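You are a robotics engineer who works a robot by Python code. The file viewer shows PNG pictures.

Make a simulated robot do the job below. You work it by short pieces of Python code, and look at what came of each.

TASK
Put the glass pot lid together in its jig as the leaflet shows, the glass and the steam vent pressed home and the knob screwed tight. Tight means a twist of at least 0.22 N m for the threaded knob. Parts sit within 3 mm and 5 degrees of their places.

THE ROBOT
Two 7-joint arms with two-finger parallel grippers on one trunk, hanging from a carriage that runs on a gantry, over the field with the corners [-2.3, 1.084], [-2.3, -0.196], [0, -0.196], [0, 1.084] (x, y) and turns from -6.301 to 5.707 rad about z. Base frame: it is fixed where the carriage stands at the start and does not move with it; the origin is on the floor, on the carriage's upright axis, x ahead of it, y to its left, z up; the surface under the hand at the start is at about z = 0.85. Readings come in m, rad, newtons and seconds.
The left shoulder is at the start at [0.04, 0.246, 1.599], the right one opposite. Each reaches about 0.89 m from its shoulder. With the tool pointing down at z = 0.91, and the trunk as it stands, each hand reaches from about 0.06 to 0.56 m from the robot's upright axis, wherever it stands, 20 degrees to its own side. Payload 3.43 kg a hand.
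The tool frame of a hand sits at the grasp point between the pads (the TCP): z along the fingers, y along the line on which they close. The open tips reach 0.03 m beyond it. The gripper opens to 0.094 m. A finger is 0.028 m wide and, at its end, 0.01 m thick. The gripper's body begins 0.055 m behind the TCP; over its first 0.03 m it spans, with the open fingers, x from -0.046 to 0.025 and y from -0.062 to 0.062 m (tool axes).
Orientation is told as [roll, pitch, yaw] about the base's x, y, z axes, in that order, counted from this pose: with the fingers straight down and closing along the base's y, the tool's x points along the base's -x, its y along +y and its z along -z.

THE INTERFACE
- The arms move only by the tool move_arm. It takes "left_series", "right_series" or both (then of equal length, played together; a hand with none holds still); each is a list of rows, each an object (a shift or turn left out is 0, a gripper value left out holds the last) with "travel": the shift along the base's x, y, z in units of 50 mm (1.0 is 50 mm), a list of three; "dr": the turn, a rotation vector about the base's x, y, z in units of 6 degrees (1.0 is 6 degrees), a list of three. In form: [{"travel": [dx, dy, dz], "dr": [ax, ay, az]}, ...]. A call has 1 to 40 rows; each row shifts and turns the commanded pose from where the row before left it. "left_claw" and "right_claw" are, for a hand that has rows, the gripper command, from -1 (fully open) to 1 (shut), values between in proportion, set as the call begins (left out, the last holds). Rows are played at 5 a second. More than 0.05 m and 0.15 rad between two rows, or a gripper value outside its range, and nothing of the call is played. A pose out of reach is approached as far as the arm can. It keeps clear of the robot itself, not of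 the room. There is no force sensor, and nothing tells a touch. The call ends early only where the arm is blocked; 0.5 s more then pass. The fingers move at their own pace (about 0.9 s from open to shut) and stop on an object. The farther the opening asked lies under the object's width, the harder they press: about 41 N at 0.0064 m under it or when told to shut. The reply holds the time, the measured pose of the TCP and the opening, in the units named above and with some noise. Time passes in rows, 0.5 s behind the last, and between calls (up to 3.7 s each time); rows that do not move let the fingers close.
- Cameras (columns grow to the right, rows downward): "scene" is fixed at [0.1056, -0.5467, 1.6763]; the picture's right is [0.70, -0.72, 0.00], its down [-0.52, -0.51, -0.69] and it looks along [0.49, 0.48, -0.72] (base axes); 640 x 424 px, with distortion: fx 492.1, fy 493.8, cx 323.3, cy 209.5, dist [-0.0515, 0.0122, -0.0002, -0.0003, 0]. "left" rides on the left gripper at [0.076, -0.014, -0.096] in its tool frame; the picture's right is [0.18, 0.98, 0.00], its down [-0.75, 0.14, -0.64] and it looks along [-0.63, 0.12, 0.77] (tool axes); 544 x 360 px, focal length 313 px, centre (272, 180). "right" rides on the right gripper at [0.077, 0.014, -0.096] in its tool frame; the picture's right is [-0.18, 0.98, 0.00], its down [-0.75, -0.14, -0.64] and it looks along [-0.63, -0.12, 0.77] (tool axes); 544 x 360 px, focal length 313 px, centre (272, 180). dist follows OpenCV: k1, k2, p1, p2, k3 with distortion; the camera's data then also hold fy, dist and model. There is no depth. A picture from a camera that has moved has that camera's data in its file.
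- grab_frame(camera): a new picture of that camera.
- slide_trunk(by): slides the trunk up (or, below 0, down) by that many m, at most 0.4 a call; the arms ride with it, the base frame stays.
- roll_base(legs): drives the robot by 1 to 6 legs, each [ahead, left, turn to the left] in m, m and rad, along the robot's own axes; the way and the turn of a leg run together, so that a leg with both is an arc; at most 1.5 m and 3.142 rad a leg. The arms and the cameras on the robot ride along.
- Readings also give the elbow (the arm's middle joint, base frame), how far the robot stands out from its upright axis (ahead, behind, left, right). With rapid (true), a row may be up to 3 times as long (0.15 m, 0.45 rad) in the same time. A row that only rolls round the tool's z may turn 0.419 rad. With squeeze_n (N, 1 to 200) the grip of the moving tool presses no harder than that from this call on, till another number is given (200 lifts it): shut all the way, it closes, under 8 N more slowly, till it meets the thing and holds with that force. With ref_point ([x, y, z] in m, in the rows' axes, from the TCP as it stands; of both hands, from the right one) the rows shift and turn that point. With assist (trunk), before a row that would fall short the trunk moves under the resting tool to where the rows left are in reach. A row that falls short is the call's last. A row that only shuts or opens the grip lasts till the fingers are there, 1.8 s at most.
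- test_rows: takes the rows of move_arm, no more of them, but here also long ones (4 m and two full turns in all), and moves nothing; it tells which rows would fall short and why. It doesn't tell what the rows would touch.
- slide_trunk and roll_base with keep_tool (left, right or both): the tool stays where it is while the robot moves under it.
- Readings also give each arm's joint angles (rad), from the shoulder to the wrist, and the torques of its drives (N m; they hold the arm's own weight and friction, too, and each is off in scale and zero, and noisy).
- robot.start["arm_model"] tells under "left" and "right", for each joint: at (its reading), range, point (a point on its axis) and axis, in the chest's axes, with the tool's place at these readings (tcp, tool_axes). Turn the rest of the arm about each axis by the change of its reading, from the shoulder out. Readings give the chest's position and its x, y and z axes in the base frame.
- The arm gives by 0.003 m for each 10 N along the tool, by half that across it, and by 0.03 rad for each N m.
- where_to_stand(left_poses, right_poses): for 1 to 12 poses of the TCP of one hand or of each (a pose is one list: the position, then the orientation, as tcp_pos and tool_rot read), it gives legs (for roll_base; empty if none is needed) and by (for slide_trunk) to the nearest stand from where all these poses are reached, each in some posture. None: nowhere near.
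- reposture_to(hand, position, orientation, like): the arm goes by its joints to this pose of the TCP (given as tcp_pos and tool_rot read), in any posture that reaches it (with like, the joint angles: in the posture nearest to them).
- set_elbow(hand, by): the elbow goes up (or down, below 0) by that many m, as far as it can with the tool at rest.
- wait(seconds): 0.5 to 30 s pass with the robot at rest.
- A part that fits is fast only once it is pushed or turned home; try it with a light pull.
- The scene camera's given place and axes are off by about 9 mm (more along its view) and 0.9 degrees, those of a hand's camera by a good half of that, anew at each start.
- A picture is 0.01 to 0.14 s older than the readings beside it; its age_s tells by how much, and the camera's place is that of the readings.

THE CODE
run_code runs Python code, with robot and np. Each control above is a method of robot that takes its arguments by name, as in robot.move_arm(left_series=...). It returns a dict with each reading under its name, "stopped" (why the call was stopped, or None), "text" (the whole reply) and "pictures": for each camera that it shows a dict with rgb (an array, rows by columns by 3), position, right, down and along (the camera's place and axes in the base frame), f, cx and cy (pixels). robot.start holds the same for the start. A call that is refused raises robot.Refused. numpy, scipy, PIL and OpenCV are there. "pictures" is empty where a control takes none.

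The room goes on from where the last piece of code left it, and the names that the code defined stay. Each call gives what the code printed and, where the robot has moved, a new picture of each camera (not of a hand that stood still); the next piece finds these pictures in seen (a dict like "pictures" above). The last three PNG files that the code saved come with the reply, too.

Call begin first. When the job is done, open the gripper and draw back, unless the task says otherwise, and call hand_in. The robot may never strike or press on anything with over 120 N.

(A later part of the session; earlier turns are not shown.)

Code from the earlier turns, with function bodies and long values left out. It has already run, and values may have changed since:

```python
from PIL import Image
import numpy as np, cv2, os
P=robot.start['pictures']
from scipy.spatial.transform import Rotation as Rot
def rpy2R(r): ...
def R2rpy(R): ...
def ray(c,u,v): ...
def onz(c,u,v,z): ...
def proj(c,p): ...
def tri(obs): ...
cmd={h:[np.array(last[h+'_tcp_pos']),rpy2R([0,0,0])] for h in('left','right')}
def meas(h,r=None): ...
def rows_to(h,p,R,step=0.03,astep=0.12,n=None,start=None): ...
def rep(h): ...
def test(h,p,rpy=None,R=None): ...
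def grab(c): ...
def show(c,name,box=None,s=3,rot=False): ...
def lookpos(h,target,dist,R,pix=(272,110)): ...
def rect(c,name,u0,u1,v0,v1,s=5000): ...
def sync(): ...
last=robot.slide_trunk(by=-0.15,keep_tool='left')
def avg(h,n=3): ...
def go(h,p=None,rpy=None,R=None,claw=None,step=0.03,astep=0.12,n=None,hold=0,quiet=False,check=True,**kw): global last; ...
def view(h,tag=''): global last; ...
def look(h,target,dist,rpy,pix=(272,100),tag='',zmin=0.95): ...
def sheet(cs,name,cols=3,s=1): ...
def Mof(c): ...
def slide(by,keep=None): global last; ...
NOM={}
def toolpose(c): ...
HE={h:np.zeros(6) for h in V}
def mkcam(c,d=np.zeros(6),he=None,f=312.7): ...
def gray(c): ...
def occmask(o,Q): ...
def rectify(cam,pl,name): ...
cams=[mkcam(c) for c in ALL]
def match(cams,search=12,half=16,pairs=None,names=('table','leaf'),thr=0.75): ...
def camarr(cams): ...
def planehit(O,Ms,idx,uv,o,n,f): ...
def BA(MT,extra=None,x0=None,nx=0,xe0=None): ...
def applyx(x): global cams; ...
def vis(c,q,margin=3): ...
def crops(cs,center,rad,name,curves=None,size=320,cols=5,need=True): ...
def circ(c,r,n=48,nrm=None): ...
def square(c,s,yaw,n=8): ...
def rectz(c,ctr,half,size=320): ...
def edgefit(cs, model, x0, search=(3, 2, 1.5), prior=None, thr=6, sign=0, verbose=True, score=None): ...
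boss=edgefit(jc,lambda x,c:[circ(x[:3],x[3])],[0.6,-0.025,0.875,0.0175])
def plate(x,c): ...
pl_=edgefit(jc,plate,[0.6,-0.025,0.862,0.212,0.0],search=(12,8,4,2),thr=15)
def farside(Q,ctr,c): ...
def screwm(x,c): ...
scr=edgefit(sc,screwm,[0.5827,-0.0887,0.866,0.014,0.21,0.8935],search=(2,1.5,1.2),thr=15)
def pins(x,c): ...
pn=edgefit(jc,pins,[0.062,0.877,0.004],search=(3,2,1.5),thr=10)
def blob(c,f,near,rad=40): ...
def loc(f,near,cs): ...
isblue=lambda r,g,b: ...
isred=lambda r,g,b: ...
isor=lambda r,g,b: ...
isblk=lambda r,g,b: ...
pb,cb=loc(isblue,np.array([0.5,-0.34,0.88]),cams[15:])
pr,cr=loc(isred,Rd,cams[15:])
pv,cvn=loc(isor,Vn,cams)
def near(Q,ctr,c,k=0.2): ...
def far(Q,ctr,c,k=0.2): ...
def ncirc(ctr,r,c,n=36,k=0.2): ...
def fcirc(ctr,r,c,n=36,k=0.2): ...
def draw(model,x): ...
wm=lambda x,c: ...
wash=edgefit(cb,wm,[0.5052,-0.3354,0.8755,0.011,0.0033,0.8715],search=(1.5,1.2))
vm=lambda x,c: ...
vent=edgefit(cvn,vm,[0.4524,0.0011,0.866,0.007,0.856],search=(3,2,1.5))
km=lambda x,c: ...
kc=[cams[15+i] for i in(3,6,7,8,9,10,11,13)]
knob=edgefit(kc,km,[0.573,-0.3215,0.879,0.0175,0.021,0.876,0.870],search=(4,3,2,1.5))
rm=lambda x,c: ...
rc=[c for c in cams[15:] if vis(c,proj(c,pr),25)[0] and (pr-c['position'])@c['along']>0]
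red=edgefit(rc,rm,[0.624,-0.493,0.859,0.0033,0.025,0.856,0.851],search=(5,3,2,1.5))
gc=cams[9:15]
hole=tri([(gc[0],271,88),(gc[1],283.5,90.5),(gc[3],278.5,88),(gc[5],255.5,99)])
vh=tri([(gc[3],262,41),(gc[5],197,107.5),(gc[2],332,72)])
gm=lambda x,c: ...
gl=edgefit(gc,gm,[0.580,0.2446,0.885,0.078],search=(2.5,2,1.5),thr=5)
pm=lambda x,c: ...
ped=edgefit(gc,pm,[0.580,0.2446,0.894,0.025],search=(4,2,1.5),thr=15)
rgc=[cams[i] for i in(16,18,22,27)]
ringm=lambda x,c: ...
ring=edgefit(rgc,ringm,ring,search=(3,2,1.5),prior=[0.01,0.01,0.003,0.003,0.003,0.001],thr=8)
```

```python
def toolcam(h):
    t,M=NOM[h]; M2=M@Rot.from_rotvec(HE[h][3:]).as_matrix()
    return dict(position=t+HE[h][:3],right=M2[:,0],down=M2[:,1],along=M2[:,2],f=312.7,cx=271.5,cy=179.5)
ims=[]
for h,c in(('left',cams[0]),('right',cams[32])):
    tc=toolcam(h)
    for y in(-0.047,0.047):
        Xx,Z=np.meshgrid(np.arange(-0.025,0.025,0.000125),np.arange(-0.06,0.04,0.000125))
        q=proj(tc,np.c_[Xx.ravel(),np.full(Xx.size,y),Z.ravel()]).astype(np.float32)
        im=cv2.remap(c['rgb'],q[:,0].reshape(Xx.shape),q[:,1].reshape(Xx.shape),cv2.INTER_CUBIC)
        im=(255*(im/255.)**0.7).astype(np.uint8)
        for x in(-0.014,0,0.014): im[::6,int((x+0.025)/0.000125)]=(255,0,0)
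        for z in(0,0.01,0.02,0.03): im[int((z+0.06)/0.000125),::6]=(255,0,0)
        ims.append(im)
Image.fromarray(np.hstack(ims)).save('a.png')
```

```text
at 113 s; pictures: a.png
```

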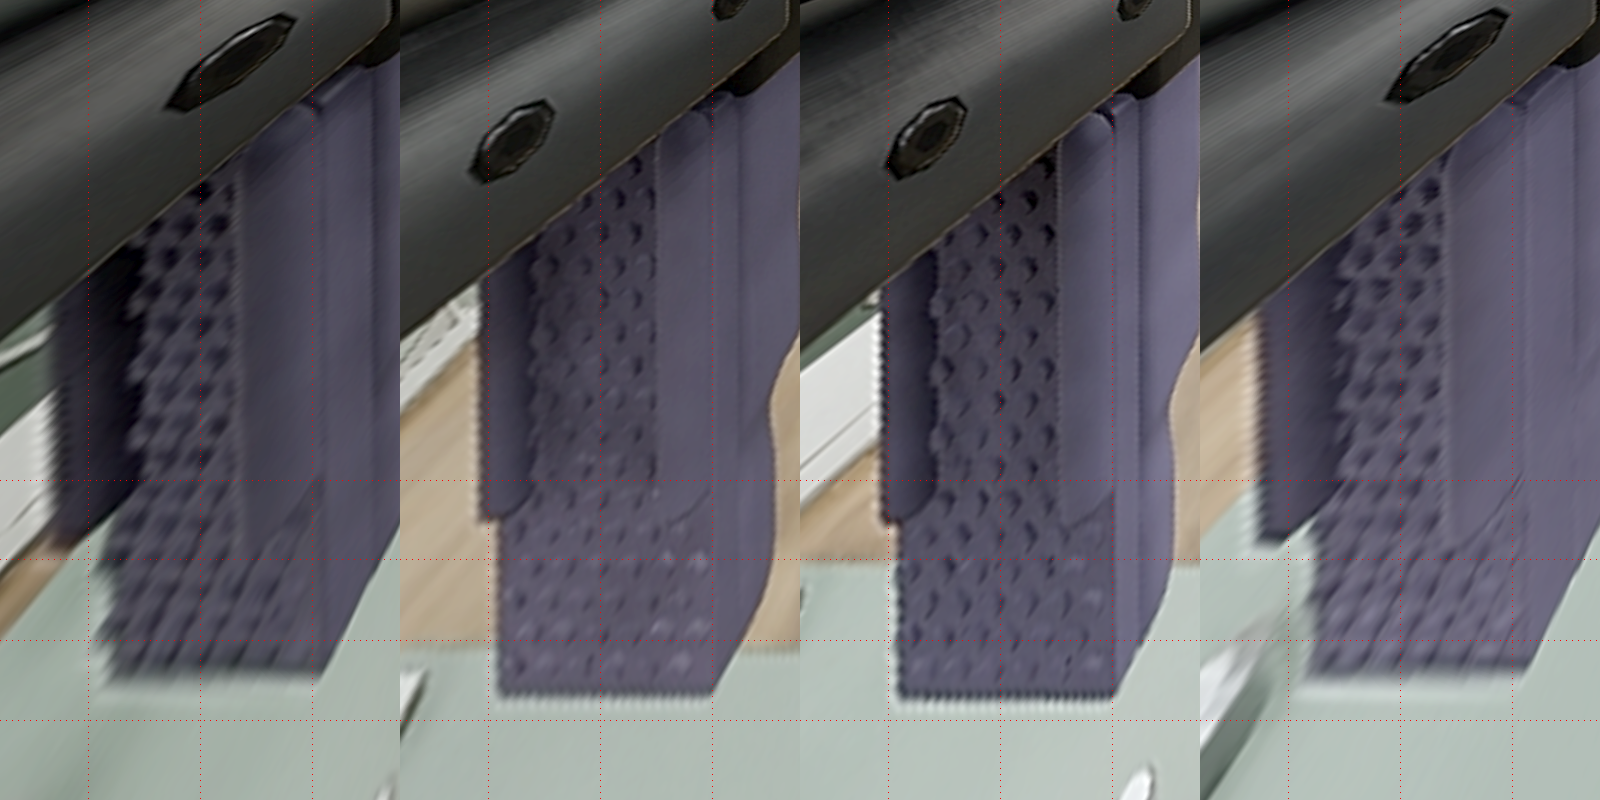

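```python
JC=np.array([0.6,-0.0254,0.863]); ZB=0.8745
def clawof(w): return float(np.clip(1-2*w/0.094,-1,1))
def fmask(c):
    im=c['rgb'].astype(int); r,g,b=im[...,0],im[...,1],im[...,2]
    pu=((b>g+8)&(r>g-3)&(b<200)&(b<r+60)).astype(np.uint8)
    pu=cv2.morphologyEx(pu,cv2.MORPH_OPEN,np.ones((3,3),np.uint8)); pu=cv2.morphologyEx(pu,cv2.MORPH_CLOSE,np.ones((9,9),np.uint8))
    m=1-cv2.dilate(pu,np.ones((9,9),np.uint8))
    body=[(0,215),(60,195),(160,218),(544,262),(544,360),(0,360)] if c['h']=='left' else [(0,262),(388,212),(490,188),(544,210),(544,360),(0,360)]
    cv2.fillPoly(m,[np.array(body)],0); return m
def snap(h):
    raw=view(h); c=mkcam(raw); c['raw']=raw; c['mask']=fmask(c); return c
def jigm(c,parts='bpl'):
    out=[]
    if 'b' in parts: out.append(circ(boss[:3],boss[3]))
    if 'p' in parts: out+=pins(pn,c)
    if 'l' in parts:
        Q=square(pl_[:3],pl_[3],pl_[4],30); out.append(Q)
    return out
def refine(c,parts='bpl',model=None,search=(3,2,1.5),verbose=True):
    # refine the tool pose of one view on known static edges
    curves=jigm(c,parts) if model is None else model(c); p=c['p']
    def mv(x,cc):
        Rr=Rot.from_rotvec(x[3:]).as_matrix()
        f=lambda Q:(Q-p-x[:3])@Rr+p
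        return [(f(a[0]),a[1]) if isinstance(a,tuple) else f(a) for a in curves]
    x=edgefit([c],mv,np.zeros(6),search=search,prior=[0.0004]*3+[0.0008]*3,thr=12,verbose=False)
    c2=mkcam(c['raw'],x); c2['raw']=c['raw']; c2['mask']=c['mask']
    if verbose: print(c['h'],'refine d',(x*1000).round(2),'tool',c2['p'],np.degrees(R2rpy(c2['R'])).round(2),'vs cmd',((c2['p']-cmd[c['h']][0])*1000).round(2))
    return c2
go('right',[0.50,-0.085,1.0],[0,0,45])
go('right',[scr[0],scr[1],0.96],[0,0,12.3],claw=clawof(0.03))
c=refine(snap('right'))
go('right',[scr[0],scr[1],0.935])
c=refine(snap('right'))
crops([c],[scr[0],scr[1],0.885],0.06,'a',jigm(c)+screwm(scr,0),size=900,need=False)
```

```text
right t 115.4 pos [ 0.4982 -0.0848  1.0011] rpy° [-0.1  0.1 45.1] w 0.094 err mm [-1.8  0.2  1.1] stopped None
right t 116.8 pos [ 0.5819 -0.0885  0.9617] rpy° [-0.1  0.1 12.5] w 0.0295 err mm [-0.4  0.3  1.7] stopped None
right refine d [-0.39 -0.49 -0.1   0.17  0.42  0.03] tool [ 0.5819 -0.0886  0.9623] [-0.18  0.03 12.59] vs cmd [-0.39  0.21  2.26]
right t 118.0 pos [ 0.5815 -0.0883  0.9364] rpy° [-0.2  0.  12.2] w 0.0295 err mm [-0.8  0.5  1.4] stopped None
right refine d [ 0.02  0.24  0.11 -0.18  0.18  0.5 ] tool [ 0.581  -0.0885  0.937 ] [-0.19 -0.09 12.21] vs cmd [-1.28  0.35  2.05]
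at 119 s; pictures: scene, right, a.png
```

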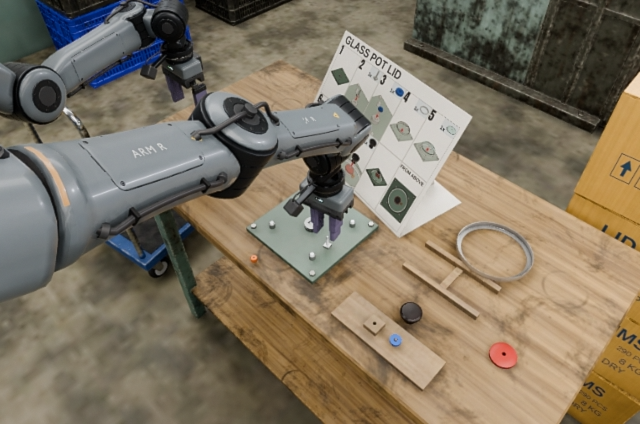

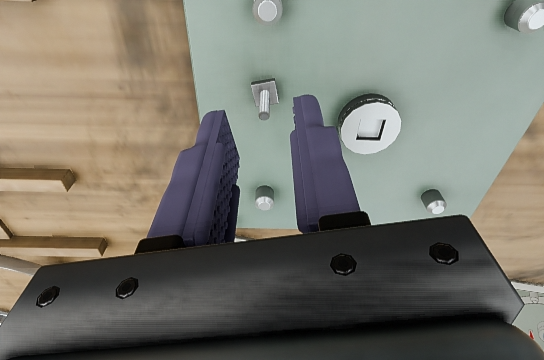

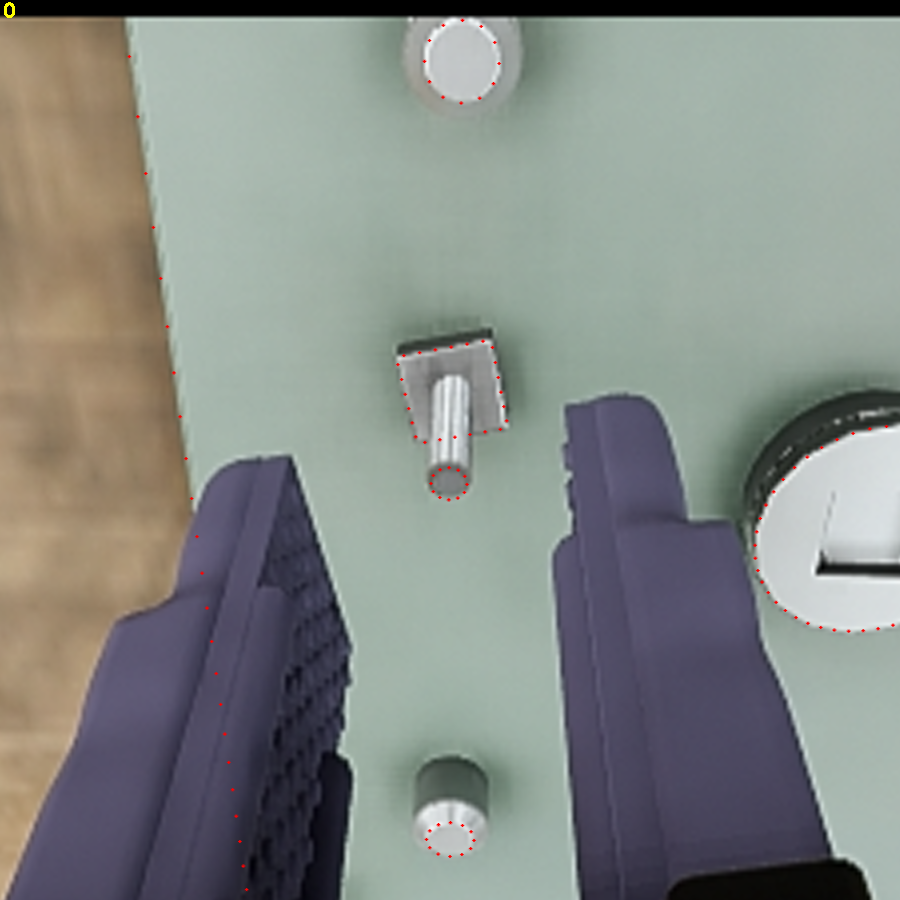

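```python
cmd['right'][0]=cmd['right'][0]+[-0.0010,0.0003,0.0019]
def claw(h,w=None,v=None,sq=None,hold=1):
    global last
    a={h+'_series':[{'travel':[0,0,0]}]*hold,h+'_claw':clawof(w) if v is None else v}
    if sq: a['squeeze_n']=sq
    last=robot.move_arm(**a); last=robot.wait(seconds=0.5); print(h,'width',last[h+'_grip_width'])
go('right',[scr[0],scr[1],0.910],step=0.008)
claw('right',0.014)
c=refine(snap('right'))
print('screw in tool',c['R'].T@(np.array([scr[0],scr[1],0.885])-c['p']))
crops([c],[scr[0],scr[1],0.875],0.04,'a',jigm(c)+screwm(scr,0),size=800,need=False)
```

```text
right t 119.8 pos [ 0.583  -0.0894  0.9113] rpy° [-0.1 -0.1 12.4] w 0.0295 err mm [ 0.7 -0.6  1.3] stopped None
right width 0.0137
right refine d [-0.49 -0.47 -0.18 -0.94  0.25  0.47] tool [ 0.5825 -0.0896  0.9102] [-0.11 -0.06 12.33] vs cmd [ 0.17 -0.79  0.22]
screw in tool [0.     0.0009 0.0252]
at 122 s; pictures: scene, right, a.png
```

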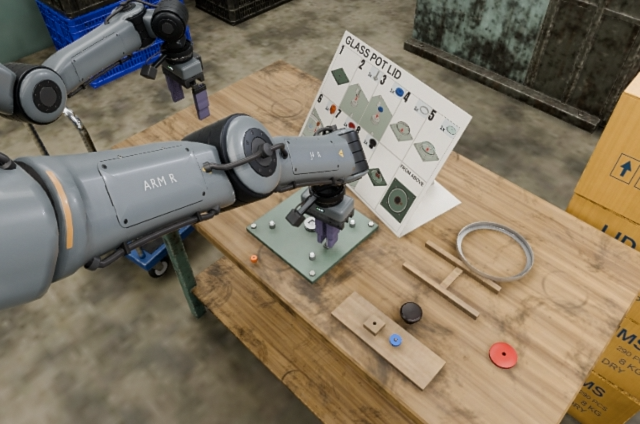

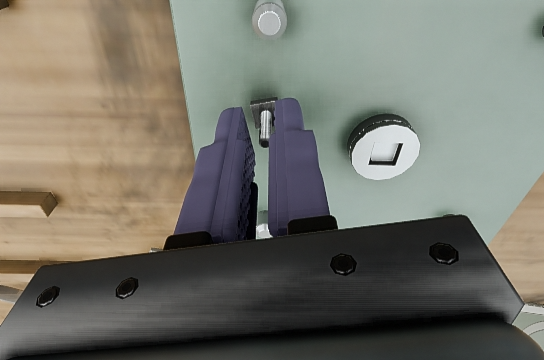

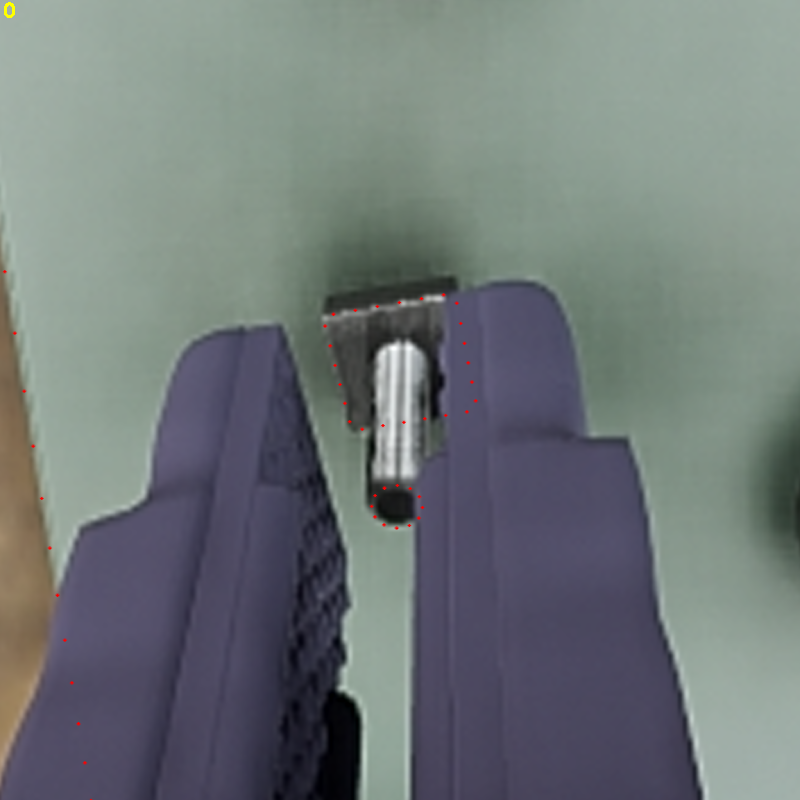

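```python
go('right',cmd['right'][0]+[-0.0002,0.0008,0])
claw('right',v=1,sq=20)
c=refine(snap('right')); cG=c
go('right',cmd['right'][0]+[0,0,0.03],step=0.01)
go('right',[JC[0],JC[1],0.932],[0,0,0],step=0.015,astep=0.05)
c=refine(snap('right')); cR=c
crops([cG,c],[scr[0],scr[1],0.875],0.04,'a',jigm(c)+screwm(scr,0),size=600,need=False)
show(c,'b',(200,40,340,160),8)
Rw=rpy2R(np.radians([0,-30,-90])); pw=lookpos('left',JC+[0,0,0.018],0.24,Rw,(272,70)); print(pw); test('left',pw,R=Rw)
```

```text
right t 122.2 pos [ 0.5817 -0.0898  0.9105] rpy° [-0.1 -0.1 12.4] w 0.0137 err mm [-0.4 -1.8  0.5] stopped None
right width 0.0045
right refine d [ 0.18  1.05 -0.45 -0.43  0.09 -0.29] tool [ 0.5825 -0.0884  0.9104] [-0.08 -0.08 12.41] vs cmd [ 0.35 -0.37  0.4 ]
right t 125.8 pos [ 0.5824 -0.0885  0.9401] rpy° [-0.1 -0.1 12.4] w 0.0045 err mm [ 0.3 -0.5  0.1] stopped None
right t 127.2 pos [ 0.5988 -0.0264  0.9315] rpy° [-0.1  0.1  0.2] w 0.0045 err mm [-1.2 -1.  -0.5] stopped None
right refine d [ 0.21 -0.05  0.73  2.08  2.58  0.86] tool [ 0.5997 -0.0258  0.9329] [0.03 0.14 0.26] vs cmd [-0.28 -0.4   0.89]
[0.6003 0.0456 0.99  ]
every row is in reach
at 128 s; pictures: scene, right, a.png, b.png
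```

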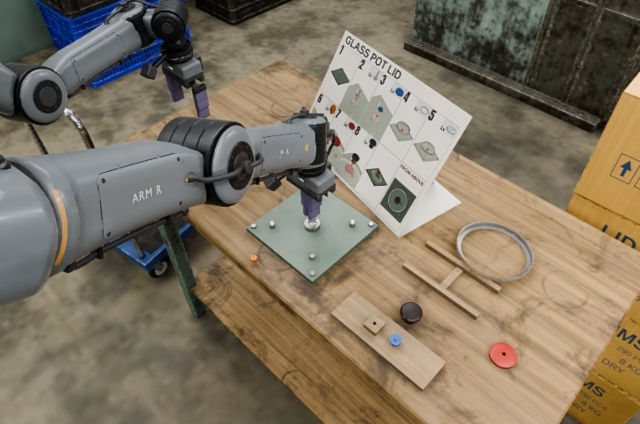

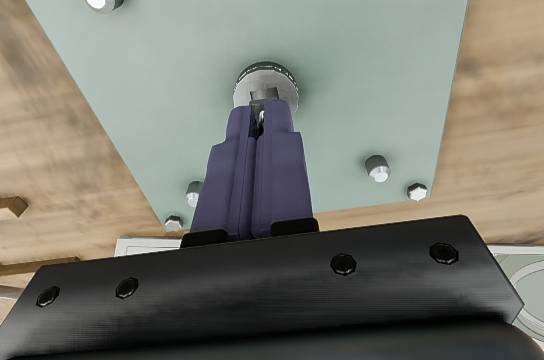

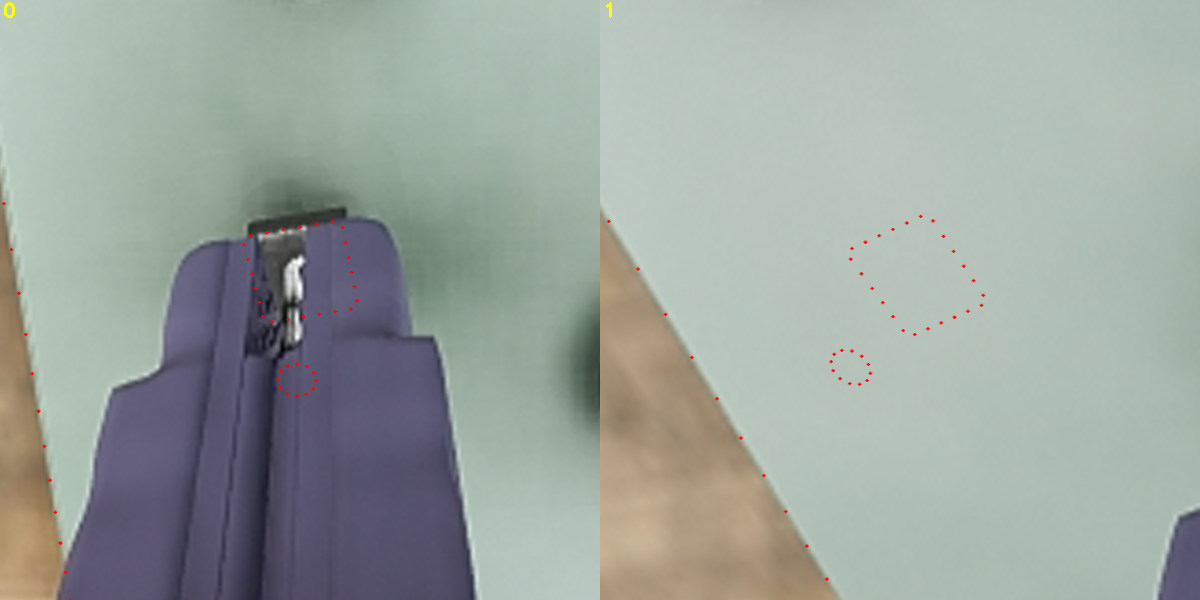

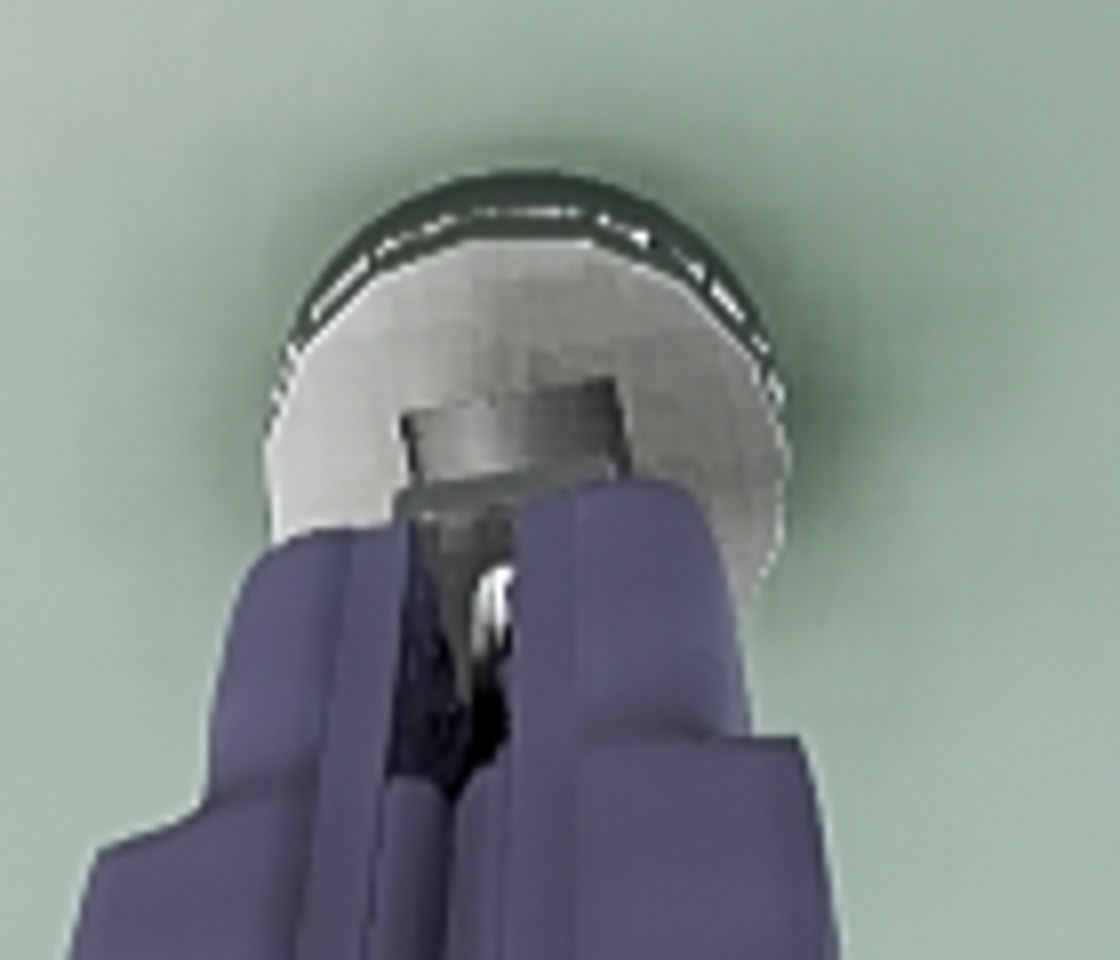

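```python
go('right',[JC[0],JC[1]+0.0002,0.9228],step=0.004)
def jig_nb(c):
    Q=circ(boss[:3],boss[3]); return [(Q,near(Q,boss[:3],c,0.1))]+jigm(c,'pl')
c=refine(snap('right'),model=jig_nb)
pocket=square(boss[:3],0.0148,0,10)
def headpts(c,off=(0,0)):
    p=c['p']+c['R']@np.array([off[0],off[1],0.0469]); return square(p,0.0136,R2rpy(c['R'])[2],10)
crops([c],boss[:3]-[0.005,0,0],0.014,'a',None,size=900,need=False)
crops([c],boss[:3]-[0.005,0,0],0.014,'b',[pocket,headpts(c)],size=900,need=False)
```

```text
right t 128.8 pos [ 0.5972 -0.0261  0.9243] rpy° [-0.1  0.   0.2] w 0.0045 err mm [-2.8 -0.9  1.5] stopped None
right refine d [-0.    0.11  0.22  0.94  0.78  1.61] tool [ 0.598  -0.0261  0.9246] [-0.    0.06  0.26] vs cmd [-2.03 -0.85  1.76]
at 129 s; pictures: scene, right, a.png, b.png
```

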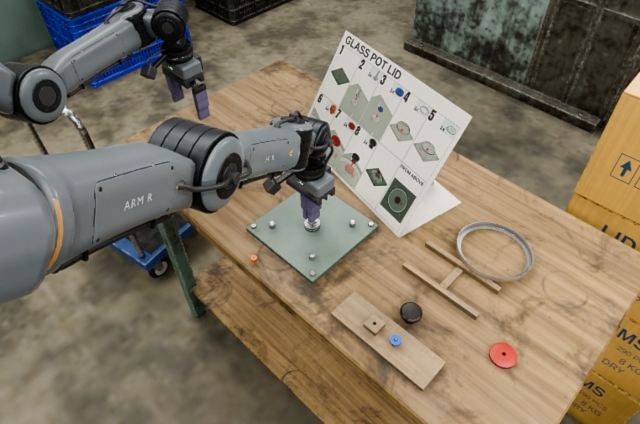

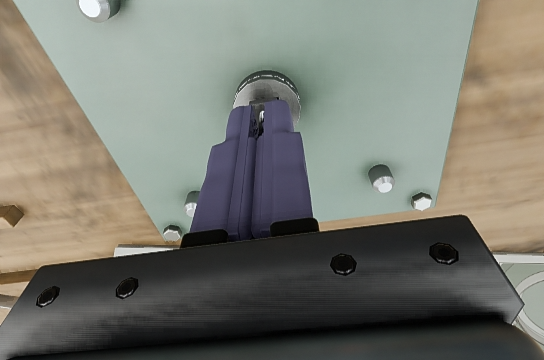

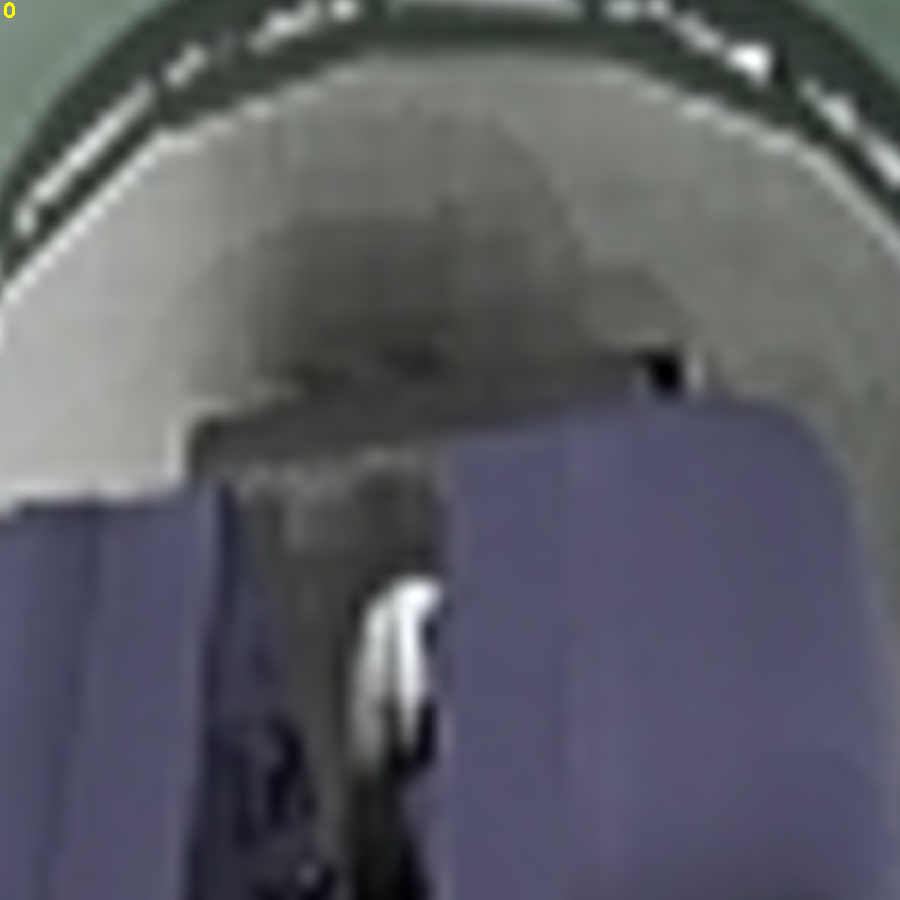

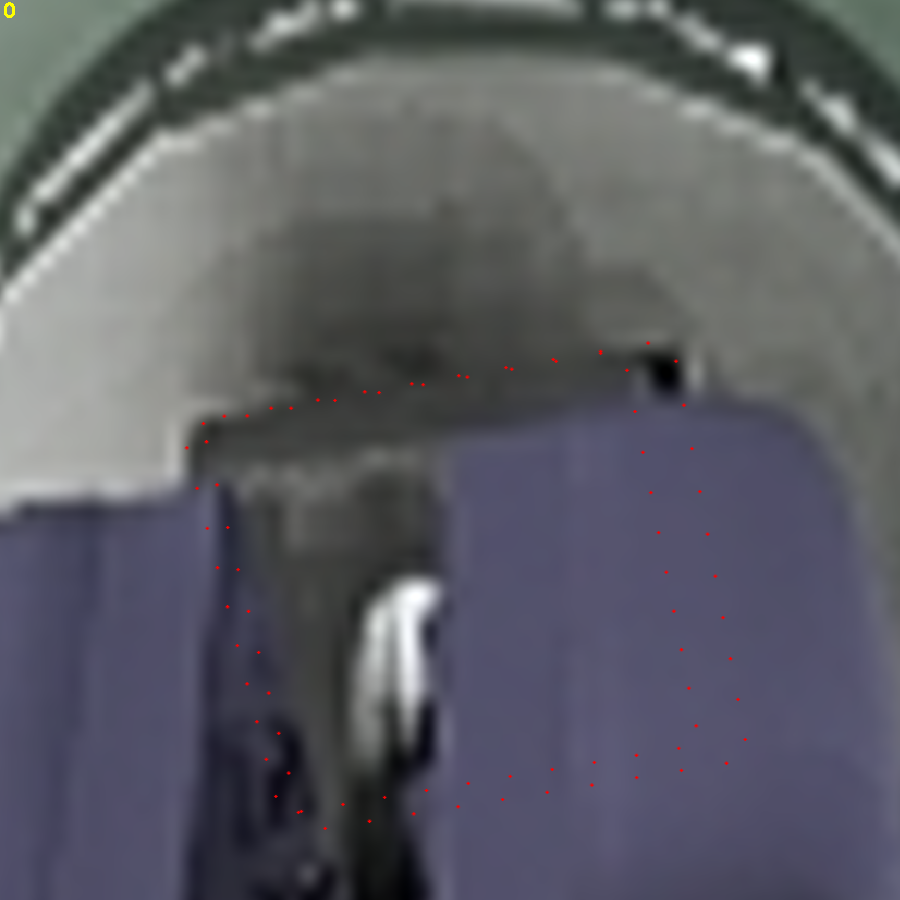

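```python
def servo(h,target,tol=0.0003,it=8,gain=0.8,model=None,pt=np.zeros(3),c=None,ztol=None,vision=True):
    for i in range(it):
        if c is None or i>0:
            c=snap(h)
            if vision: c=refine(c,model=model,verbose=False)
        p=c['p']+c['R']@pt; e=np.array(target)-p
        print('  e mm',(e*1000).round(2),'rpy',np.degrees(R2rpy(c['R'])).round(2),'cmd-target',((cmd[h][0]+cmd[h][1]@pt-target)*1000).round(1))
        if np.abs(e[:2]).max()<tol and abs(e[2])<(ztol or 2*tol): break
        if i<it-1: go(h,cmd[h][0]+gain*e,quiet=True)
    return c
c=servo('right',[JC[0],JC[1],0.9232],model=jig_nb,c=c)
crops([c],boss[:3]-[0.005,0,0],0.014,'b',[pocket,headpts(c)],size=700,need=False)
```

```text
e mm [ 2.03  0.65 -1.36] rpy [-0.    0.06  0.26] cmd-target [ 0.   0.2 -0.4]
Traceback (most recent call last):
  File "code33", line 12, in <module>
    c=servo('right',[JC[0],JC[1],0.9232],model=jig_nb,c=c)
  File "code33", line 10, in servo
    if i<it-1: go(h,cmd[h][0]+gain*e,quiet=True)
               ~~^^^^^^^^^^^^^^^^^^^^^^^^^^^^^^^
  File "code10", line 19, in go
    cmd[h]=list(meas(h)); raise RuntimeError(last['text'])
                          ^^^^^^^^^^^^^^^^^^^^^^^^^^^^^^^^
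RuntimeError: time: 129.5
left_tcp_pos: [0.5795, 0.359, 1.0302]
left_tool_rot: [0.001, -0.003, 0.005]
left_grip_width: 0.0939
left_joint angles: [0.62, 0.138, 0.38, 1.004, -1.114, -1.696, 0.726]
left_joint torques: [13.73, 3.7, -0.05, 11.28, -0.03, -0.01, 0.1]
left_elbow: [0.2586, 0.3028, 1.2259]
right_tcp_pos: [0.5973, -0.0258, 0.9245]
right_tool_rot: [-0.002, 0.0, 0.003]
right_grip_width: 0.0045
right_joint angles: [0.887, -0.305, -0.213, 0.194, 0.051, -1.117, 0.321]
right_joint torques: [21.7, -4.15, -0.64, 8.09, -0.15, -0.15, -0.08]
right_elbow: [0.3082, -0.1362, 1.3019]
right hand out of reach, approached as far as the arm can: row 1 (row 1: the arm is stretched; short by 0.004 m and 0.0 rad)
right joints allow a turn about the tool's z of: [2.793, -3.491]
trunk travel left (down, up): [-0.632, 0.149]
robot x, y, heading: [-0.0013, -0.0015, 0.003]
stands out: [0.648, 0.094, 0.466, 0.318]
chest position: [-0.0002, -0.0002, 1.4792]
chest axes: [[1.0, 0.0, 0.0], [0.0, 1.0, 0.0], [0.0, 0.0, 1.0]]
at 130 s; pictures: scene
```

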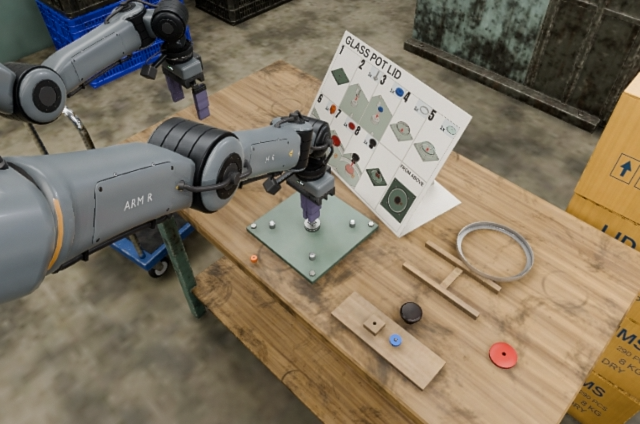

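```python
go('right',[0.595,JC[1],0.95])
go('left',[0.62,0.42,1.03],[0,0,0])
slide(-0.08,'right')
print(last['text'])
go('right',[JC[0],JC[1],0.932],[0,0,0],step=0.01)
c=servo('right',[JC[0],JC[1],0.932],model=jig_nb,it=3)
```

```text
right t 130.3 pos [ 0.5956 -0.0271  0.948 ] rpy° [-0.1  0.1  0.2] w 0.0045 err mm [ 0.6 -1.7 -2. ] stopped None
left t 131.4 pos [0.6195 0.4195 1.029 ] rpy° [-0.2  0.2  0.2] w 0.0939 err mm [-0.5 -0.5 -1. ] stopped None
chest [0.0007, 0.0008, 1.3992] None
time: 133.8
left_tcp_pos: [0.62, 0.419, 0.95]
left_tool_rot: [-0.003, 0.002, 0.003]
left_grip_width: 0.0939
left_joint angles: [0.806, 0.321, 0.176, 0.649, -0.901, -1.457, 0.545]
left_joint torques: [15.1, 4.96, 1.1, 11.05, -0.04, -0.04, 0.07]
left_elbow: [0.2908, 0.3577, 1.201]
right_tcp_pos: [0.5946, -0.0259, 0.9492]
right_tool_rot: [-0.002, 0.0, 0.003]
right_grip_width: 0.0045
right_joint angles: [0.639, -0.241, -0.323, 0.939, 0.15, -1.616, 0.248]
right_joint torques: [19.96, -5.84, -0.74, 9.47, -0.11, -0.14, -0.1]
right_elbow: [0.2588, -0.1576, 1.1537]
trunk travel left (down, up): [-0.552, 0.229]
robot x, y, heading: [-0.0013, -0.0015, 0.003]
stands out: [0.673, 0.094, 0.513, 0.316]
chest position: [0.0007, 0.0008, 1.3992]
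chest axes: [[1.0, 0.0, 0.0], [0.0, 1.0, 0.0], [0.0, 0.0, 1.0]]
right t 134.6 pos [ 0.6019 -0.0244  0.9322] rpy° [-0.1  0.   0.2] w 0.0045 err mm [1.9 1.  0.2] stopped None
  e mm [-1.05 -0.55 -1.22] rpy [0.03 0.17 0.25] cmd-target [0. 0. 0.]
  e mm [-0.37  0.31 -0.05] rpy [0.06 0.21 0.25] cmd-target [-0.8 -0.4 -1. ]
  e mm [-0.39  0.29 -0.14] rpy [0.09 0.19 0.28] cmd-target [-1.1 -0.2 -1. ]
at 137 s; pictures: scene, right, left
```

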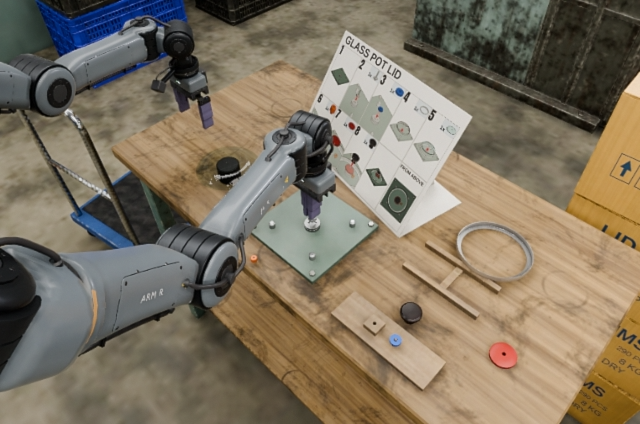

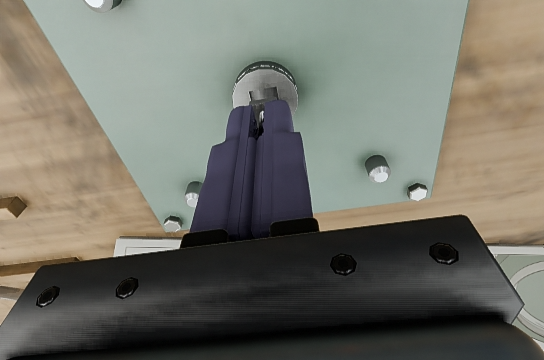

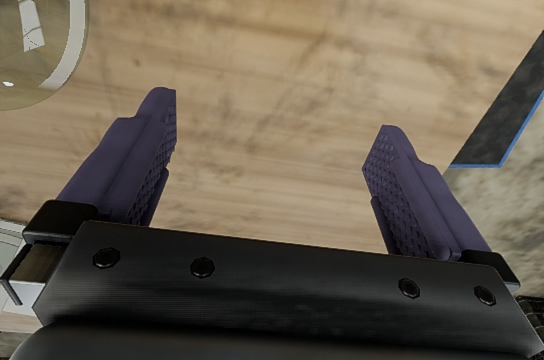

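```python
PT=np.array([0,0,0.0469])
go('right',cmd['right'][0]+[0,0,-0.009],step=0.003)
c=servo('right',[JC[0],JC[1],ZB+0.0012],model=jig_nb,pt=PT,tol=0.0002,it=6)
crops([c,c],boss[:3]-[0.005,0,0],0.014,'a',None,size=700,need=False)
crops([c],boss[:3]-[0.005,0,0],0.014,'b',[pocket,headpts(c)],size=700,need=False)
```

```text
right t 137.6 pos [ 0.5999 -0.0253  0.9227] rpy° [-0.1  0.   0.2] w 0.0045 err mm [1.  0.3 0.7] stopped None
  e mm [-0.21  0.23 -0.02] rpy [0.02 0.05 0.27] cmd-target [-1.1 -0.2 -0.6]
  e mm [ 0.56 -0.4   0.14] rpy [0.04 0.08 0.24] cmd-target [-1.3 -0.  -0.6]
  e mm [-0.81 -0.47  0.12] rpy [0.06 0.08 0.3 ] cmd-target [-0.9 -0.3 -0.5]
  e mm [-0.03  0.39  0.27] rpy [0.1  0.23 0.21] cmd-target [-1.5 -0.7 -0.4]
  e mm [-0.08  0.17  0.18] rpy [0.04 0.11 0.25] cmd-target [-1.5 -0.4 -0.2]
at 142 s; pictures: scene, right, a.png, b.png
```

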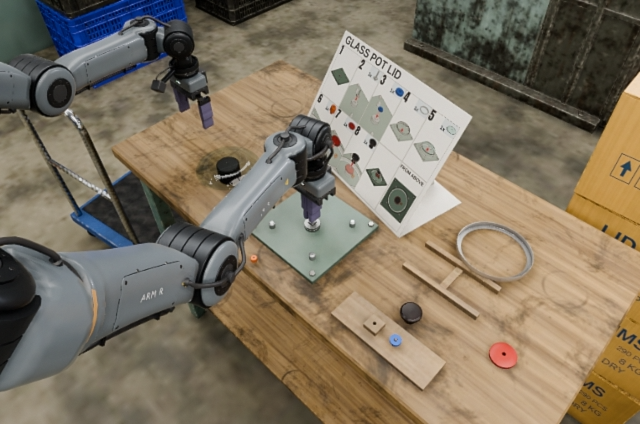

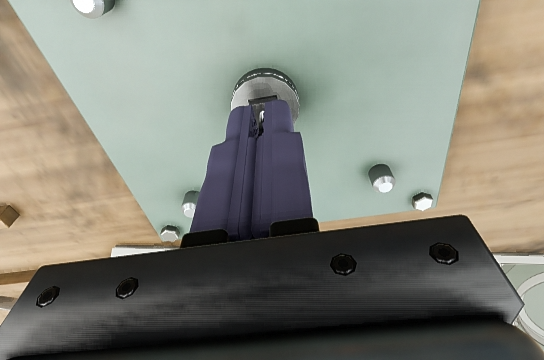

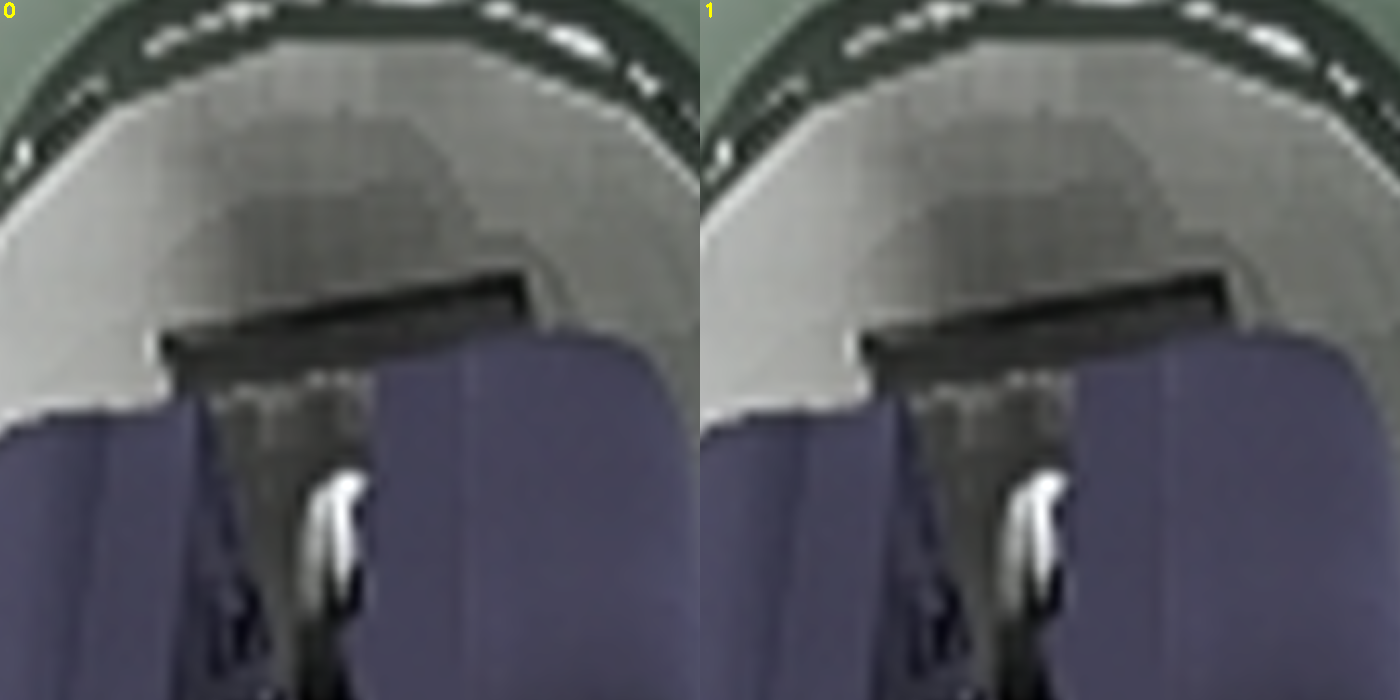

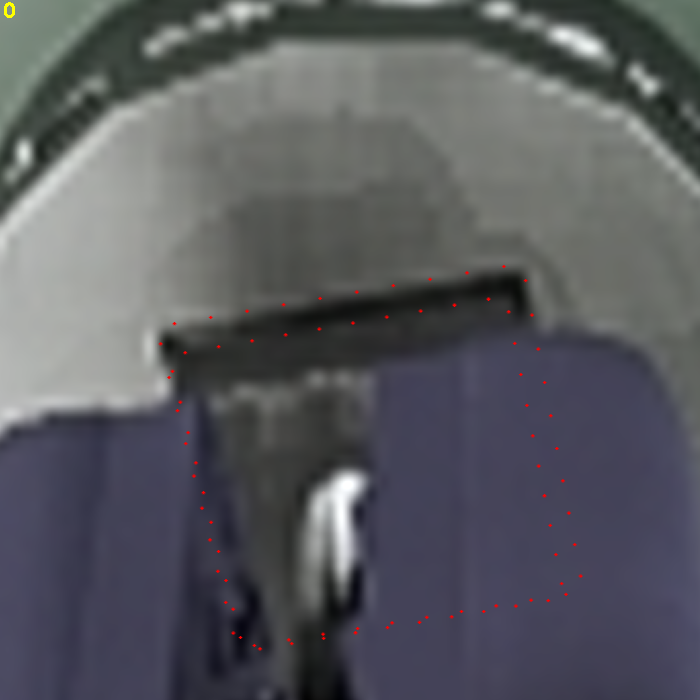

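```python
cs=[]
for i in range(3):
    go('right',cmd['right'][0]+[0,0,-0.0015],quiet=True)
    c=refine(snap('right'),model=jig_nb,verbose=False); cs.append(c)
    print(((c['p']+c['R']@PT-[JC[0],JC[1],ZB])*1000).round(2),last['right_joint torques'])
crops(cs,boss[:3]-[0.003,0,0],0.014,'a',None,size=500,need=False)
```

```text
[ 0.07 -0.15 -0.01] [20.3, -6.18, -0.87, 9.12, -0.04, -0.12, -0.1]
[-0.03 -0.17 -0.33] [19.33, -5.3, -0.79, 8.73, -0.08, -0.02, -0.06]
[-0.1  -0.14 -3.43] [19.99, -5.81, -0.83, 9.45, -0.08, -0.25, -0.12]
at 145 s; pictures: scene, right, a.png
```

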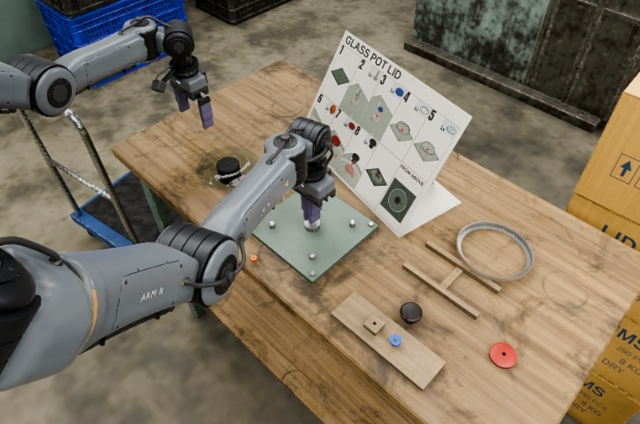

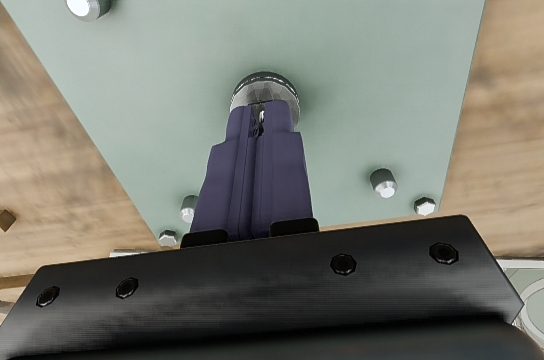

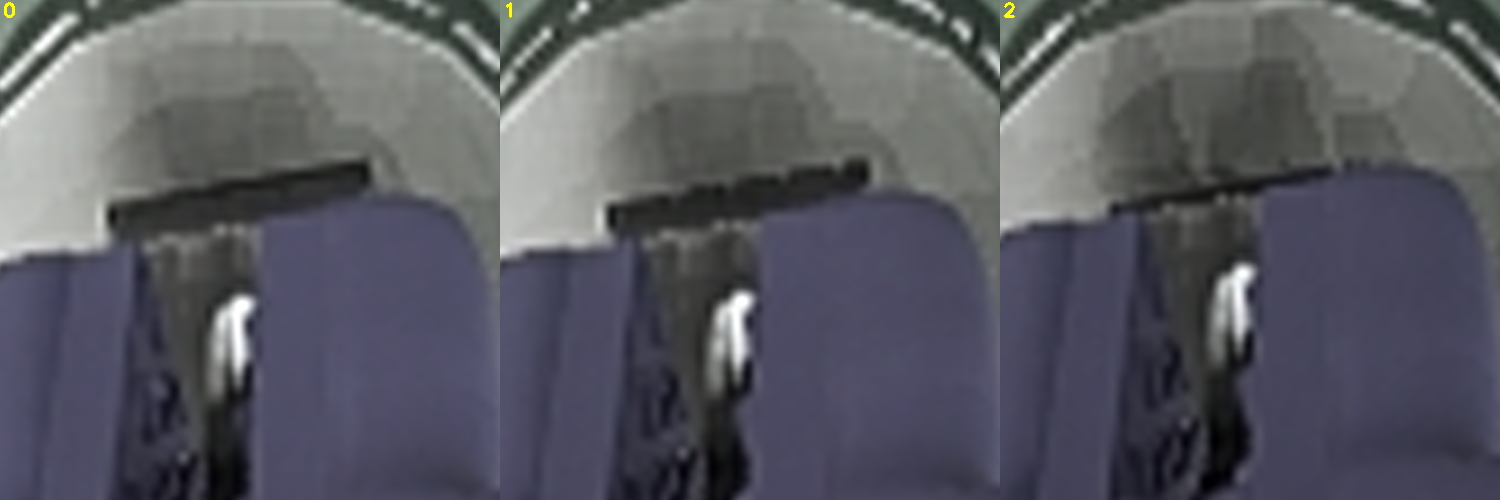

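```python
go('right',cmd['right'][0]+[0,0,-0.0015],quiet=True)
c=refine(snap('right'),model=jig_nb,verbose=False)
print(((c['p']+c['R']@PT-[JC[0],JC[1],ZB])*1000).round(2),last['right_joint torques'])
go('right',cmd['right'][0]+[0,0,0.0005],quiet=True)
claw('right',0.04)
c1=refine(snap('right'),model=jig_nb)
go('right',cmd['right'][0]+[0,0,0.04],step=0.015)
c2=refine(snap('right'),model=jig_nb)
go('right',[0.56,-0.025,0.97],[0,-10,0],claw=-1)
c3=refine(snap('right'),model=jig_nb)
S2=[JC[0],JC[1],ZB,0.0136,0,0.9011]
crops([c1,c2,c3],boss[:3]+[0,0,0.01],0.025,'a',screwm(S2,0),size=530,need=False)
```

```text
[-0.12 -0.1  -3.46] [18.88, -5.3, -0.77, 8.94, -0.07, 0.0, -0.06]
right width 0.0403
right refine d [ 0.15 -0.07  0.13  0.31  0.06  1.17] tool [ 0.6001 -0.0254  0.9169] [-0.06  0.12  0.23] vs cmd [1.61 0.44 0.05]
right t 149.0 pos [ 0.6001 -0.0264  0.9557] rpy° [-0.1  0.   0.2] w 0.0403 err mm [ 1.6 -0.6 -1.2] stopped None
right refine d [-0.26 -0.08  1.14  0.92  1.51  0.01] tool [ 0.5997 -0.0258  0.9575] [-0.02  0.17  0.21] vs cmd [ 1.19 -0.03  0.58]
right t 150.6 pos [ 0.5621 -0.0254  0.9702] rpy° [ -0.2 -10.2   0.3] w 0.0938 err mm [ 2.1 -0.4  0.2] stopped None
right refine d [-0.3  -0.23  0.39 -0.04  5.3  -0.19] tool [ 0.5615 -0.0249  0.9708] [-0.15 -9.8   0.25] vs cmd [1.49 0.08 0.75]
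at 151 s; pictures: scene, right, a.png
```

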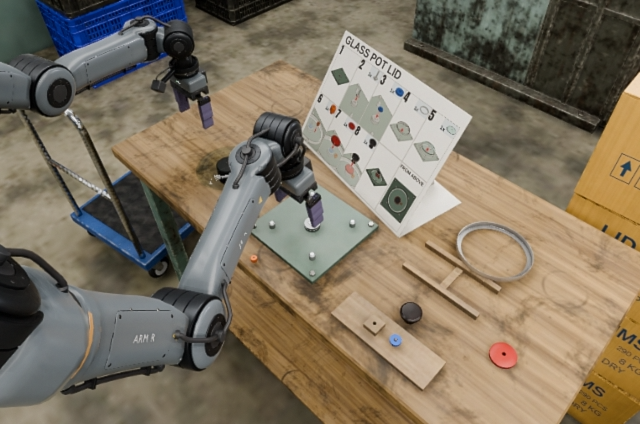

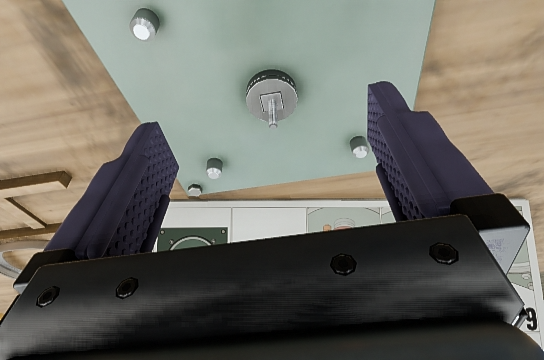

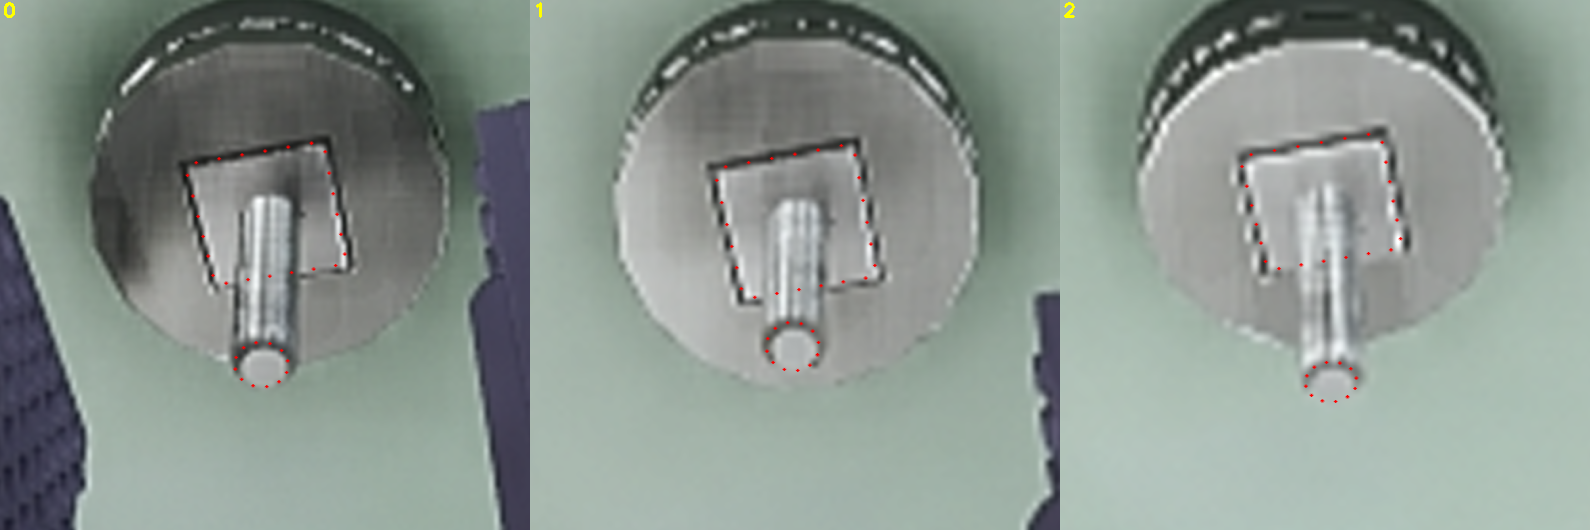

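```python
cmd['right'][0]=cmd['right'][0]+[0.0013,0.0002,0.0005]
go('right',[0.56,-0.20,0.965],[0,0,0])
go('right',[wash[0],wash[1],0.93],[0,0,0],claw=clawof(0.036))
def washm(c): return [circ(wash[:3],wash[3],36),circ(wash[:3],wash[4],16)]
def fm2(c):
    m=c['mask'].copy(); im=c['rgb'].astype(int)
    bl=isblue(im[...,0],im[...,1],im[...,2]).astype(np.uint8); m[cv2.dilate(bl,np.ones((5,5),np.uint8))>0]=1; c['mask']=m; return c
c=fm2(snap('right')); c=refine(c,model=washm)
crops([c],wash[:3],0.04,'a',washm(c),size=800,need=False)
```

```text
right t 153.2 pos [ 0.5605 -0.1999  0.9656] rpy° [ 0.2 -0.1 -0.1] w 0.0938 err mm [0.5 0.1 0.6] stopped None
right t 154.8 pos [ 0.5074 -0.336   0.9296] rpy° [ 0.3 -0.1  0. ] w 0.0639 err mm [ 2.2 -0.7 -0.4] stopped None
right refine d [-0.94 -0.15  0.33 -0.05 -0.    0.  ] tool [ 0.5056 -0.3354  0.9299] [ 0.31 -0.1  -0.01] vs cmd [ 0.38 -0.02 -0.11]
at 155 s; pictures: scene, right, a.png
```

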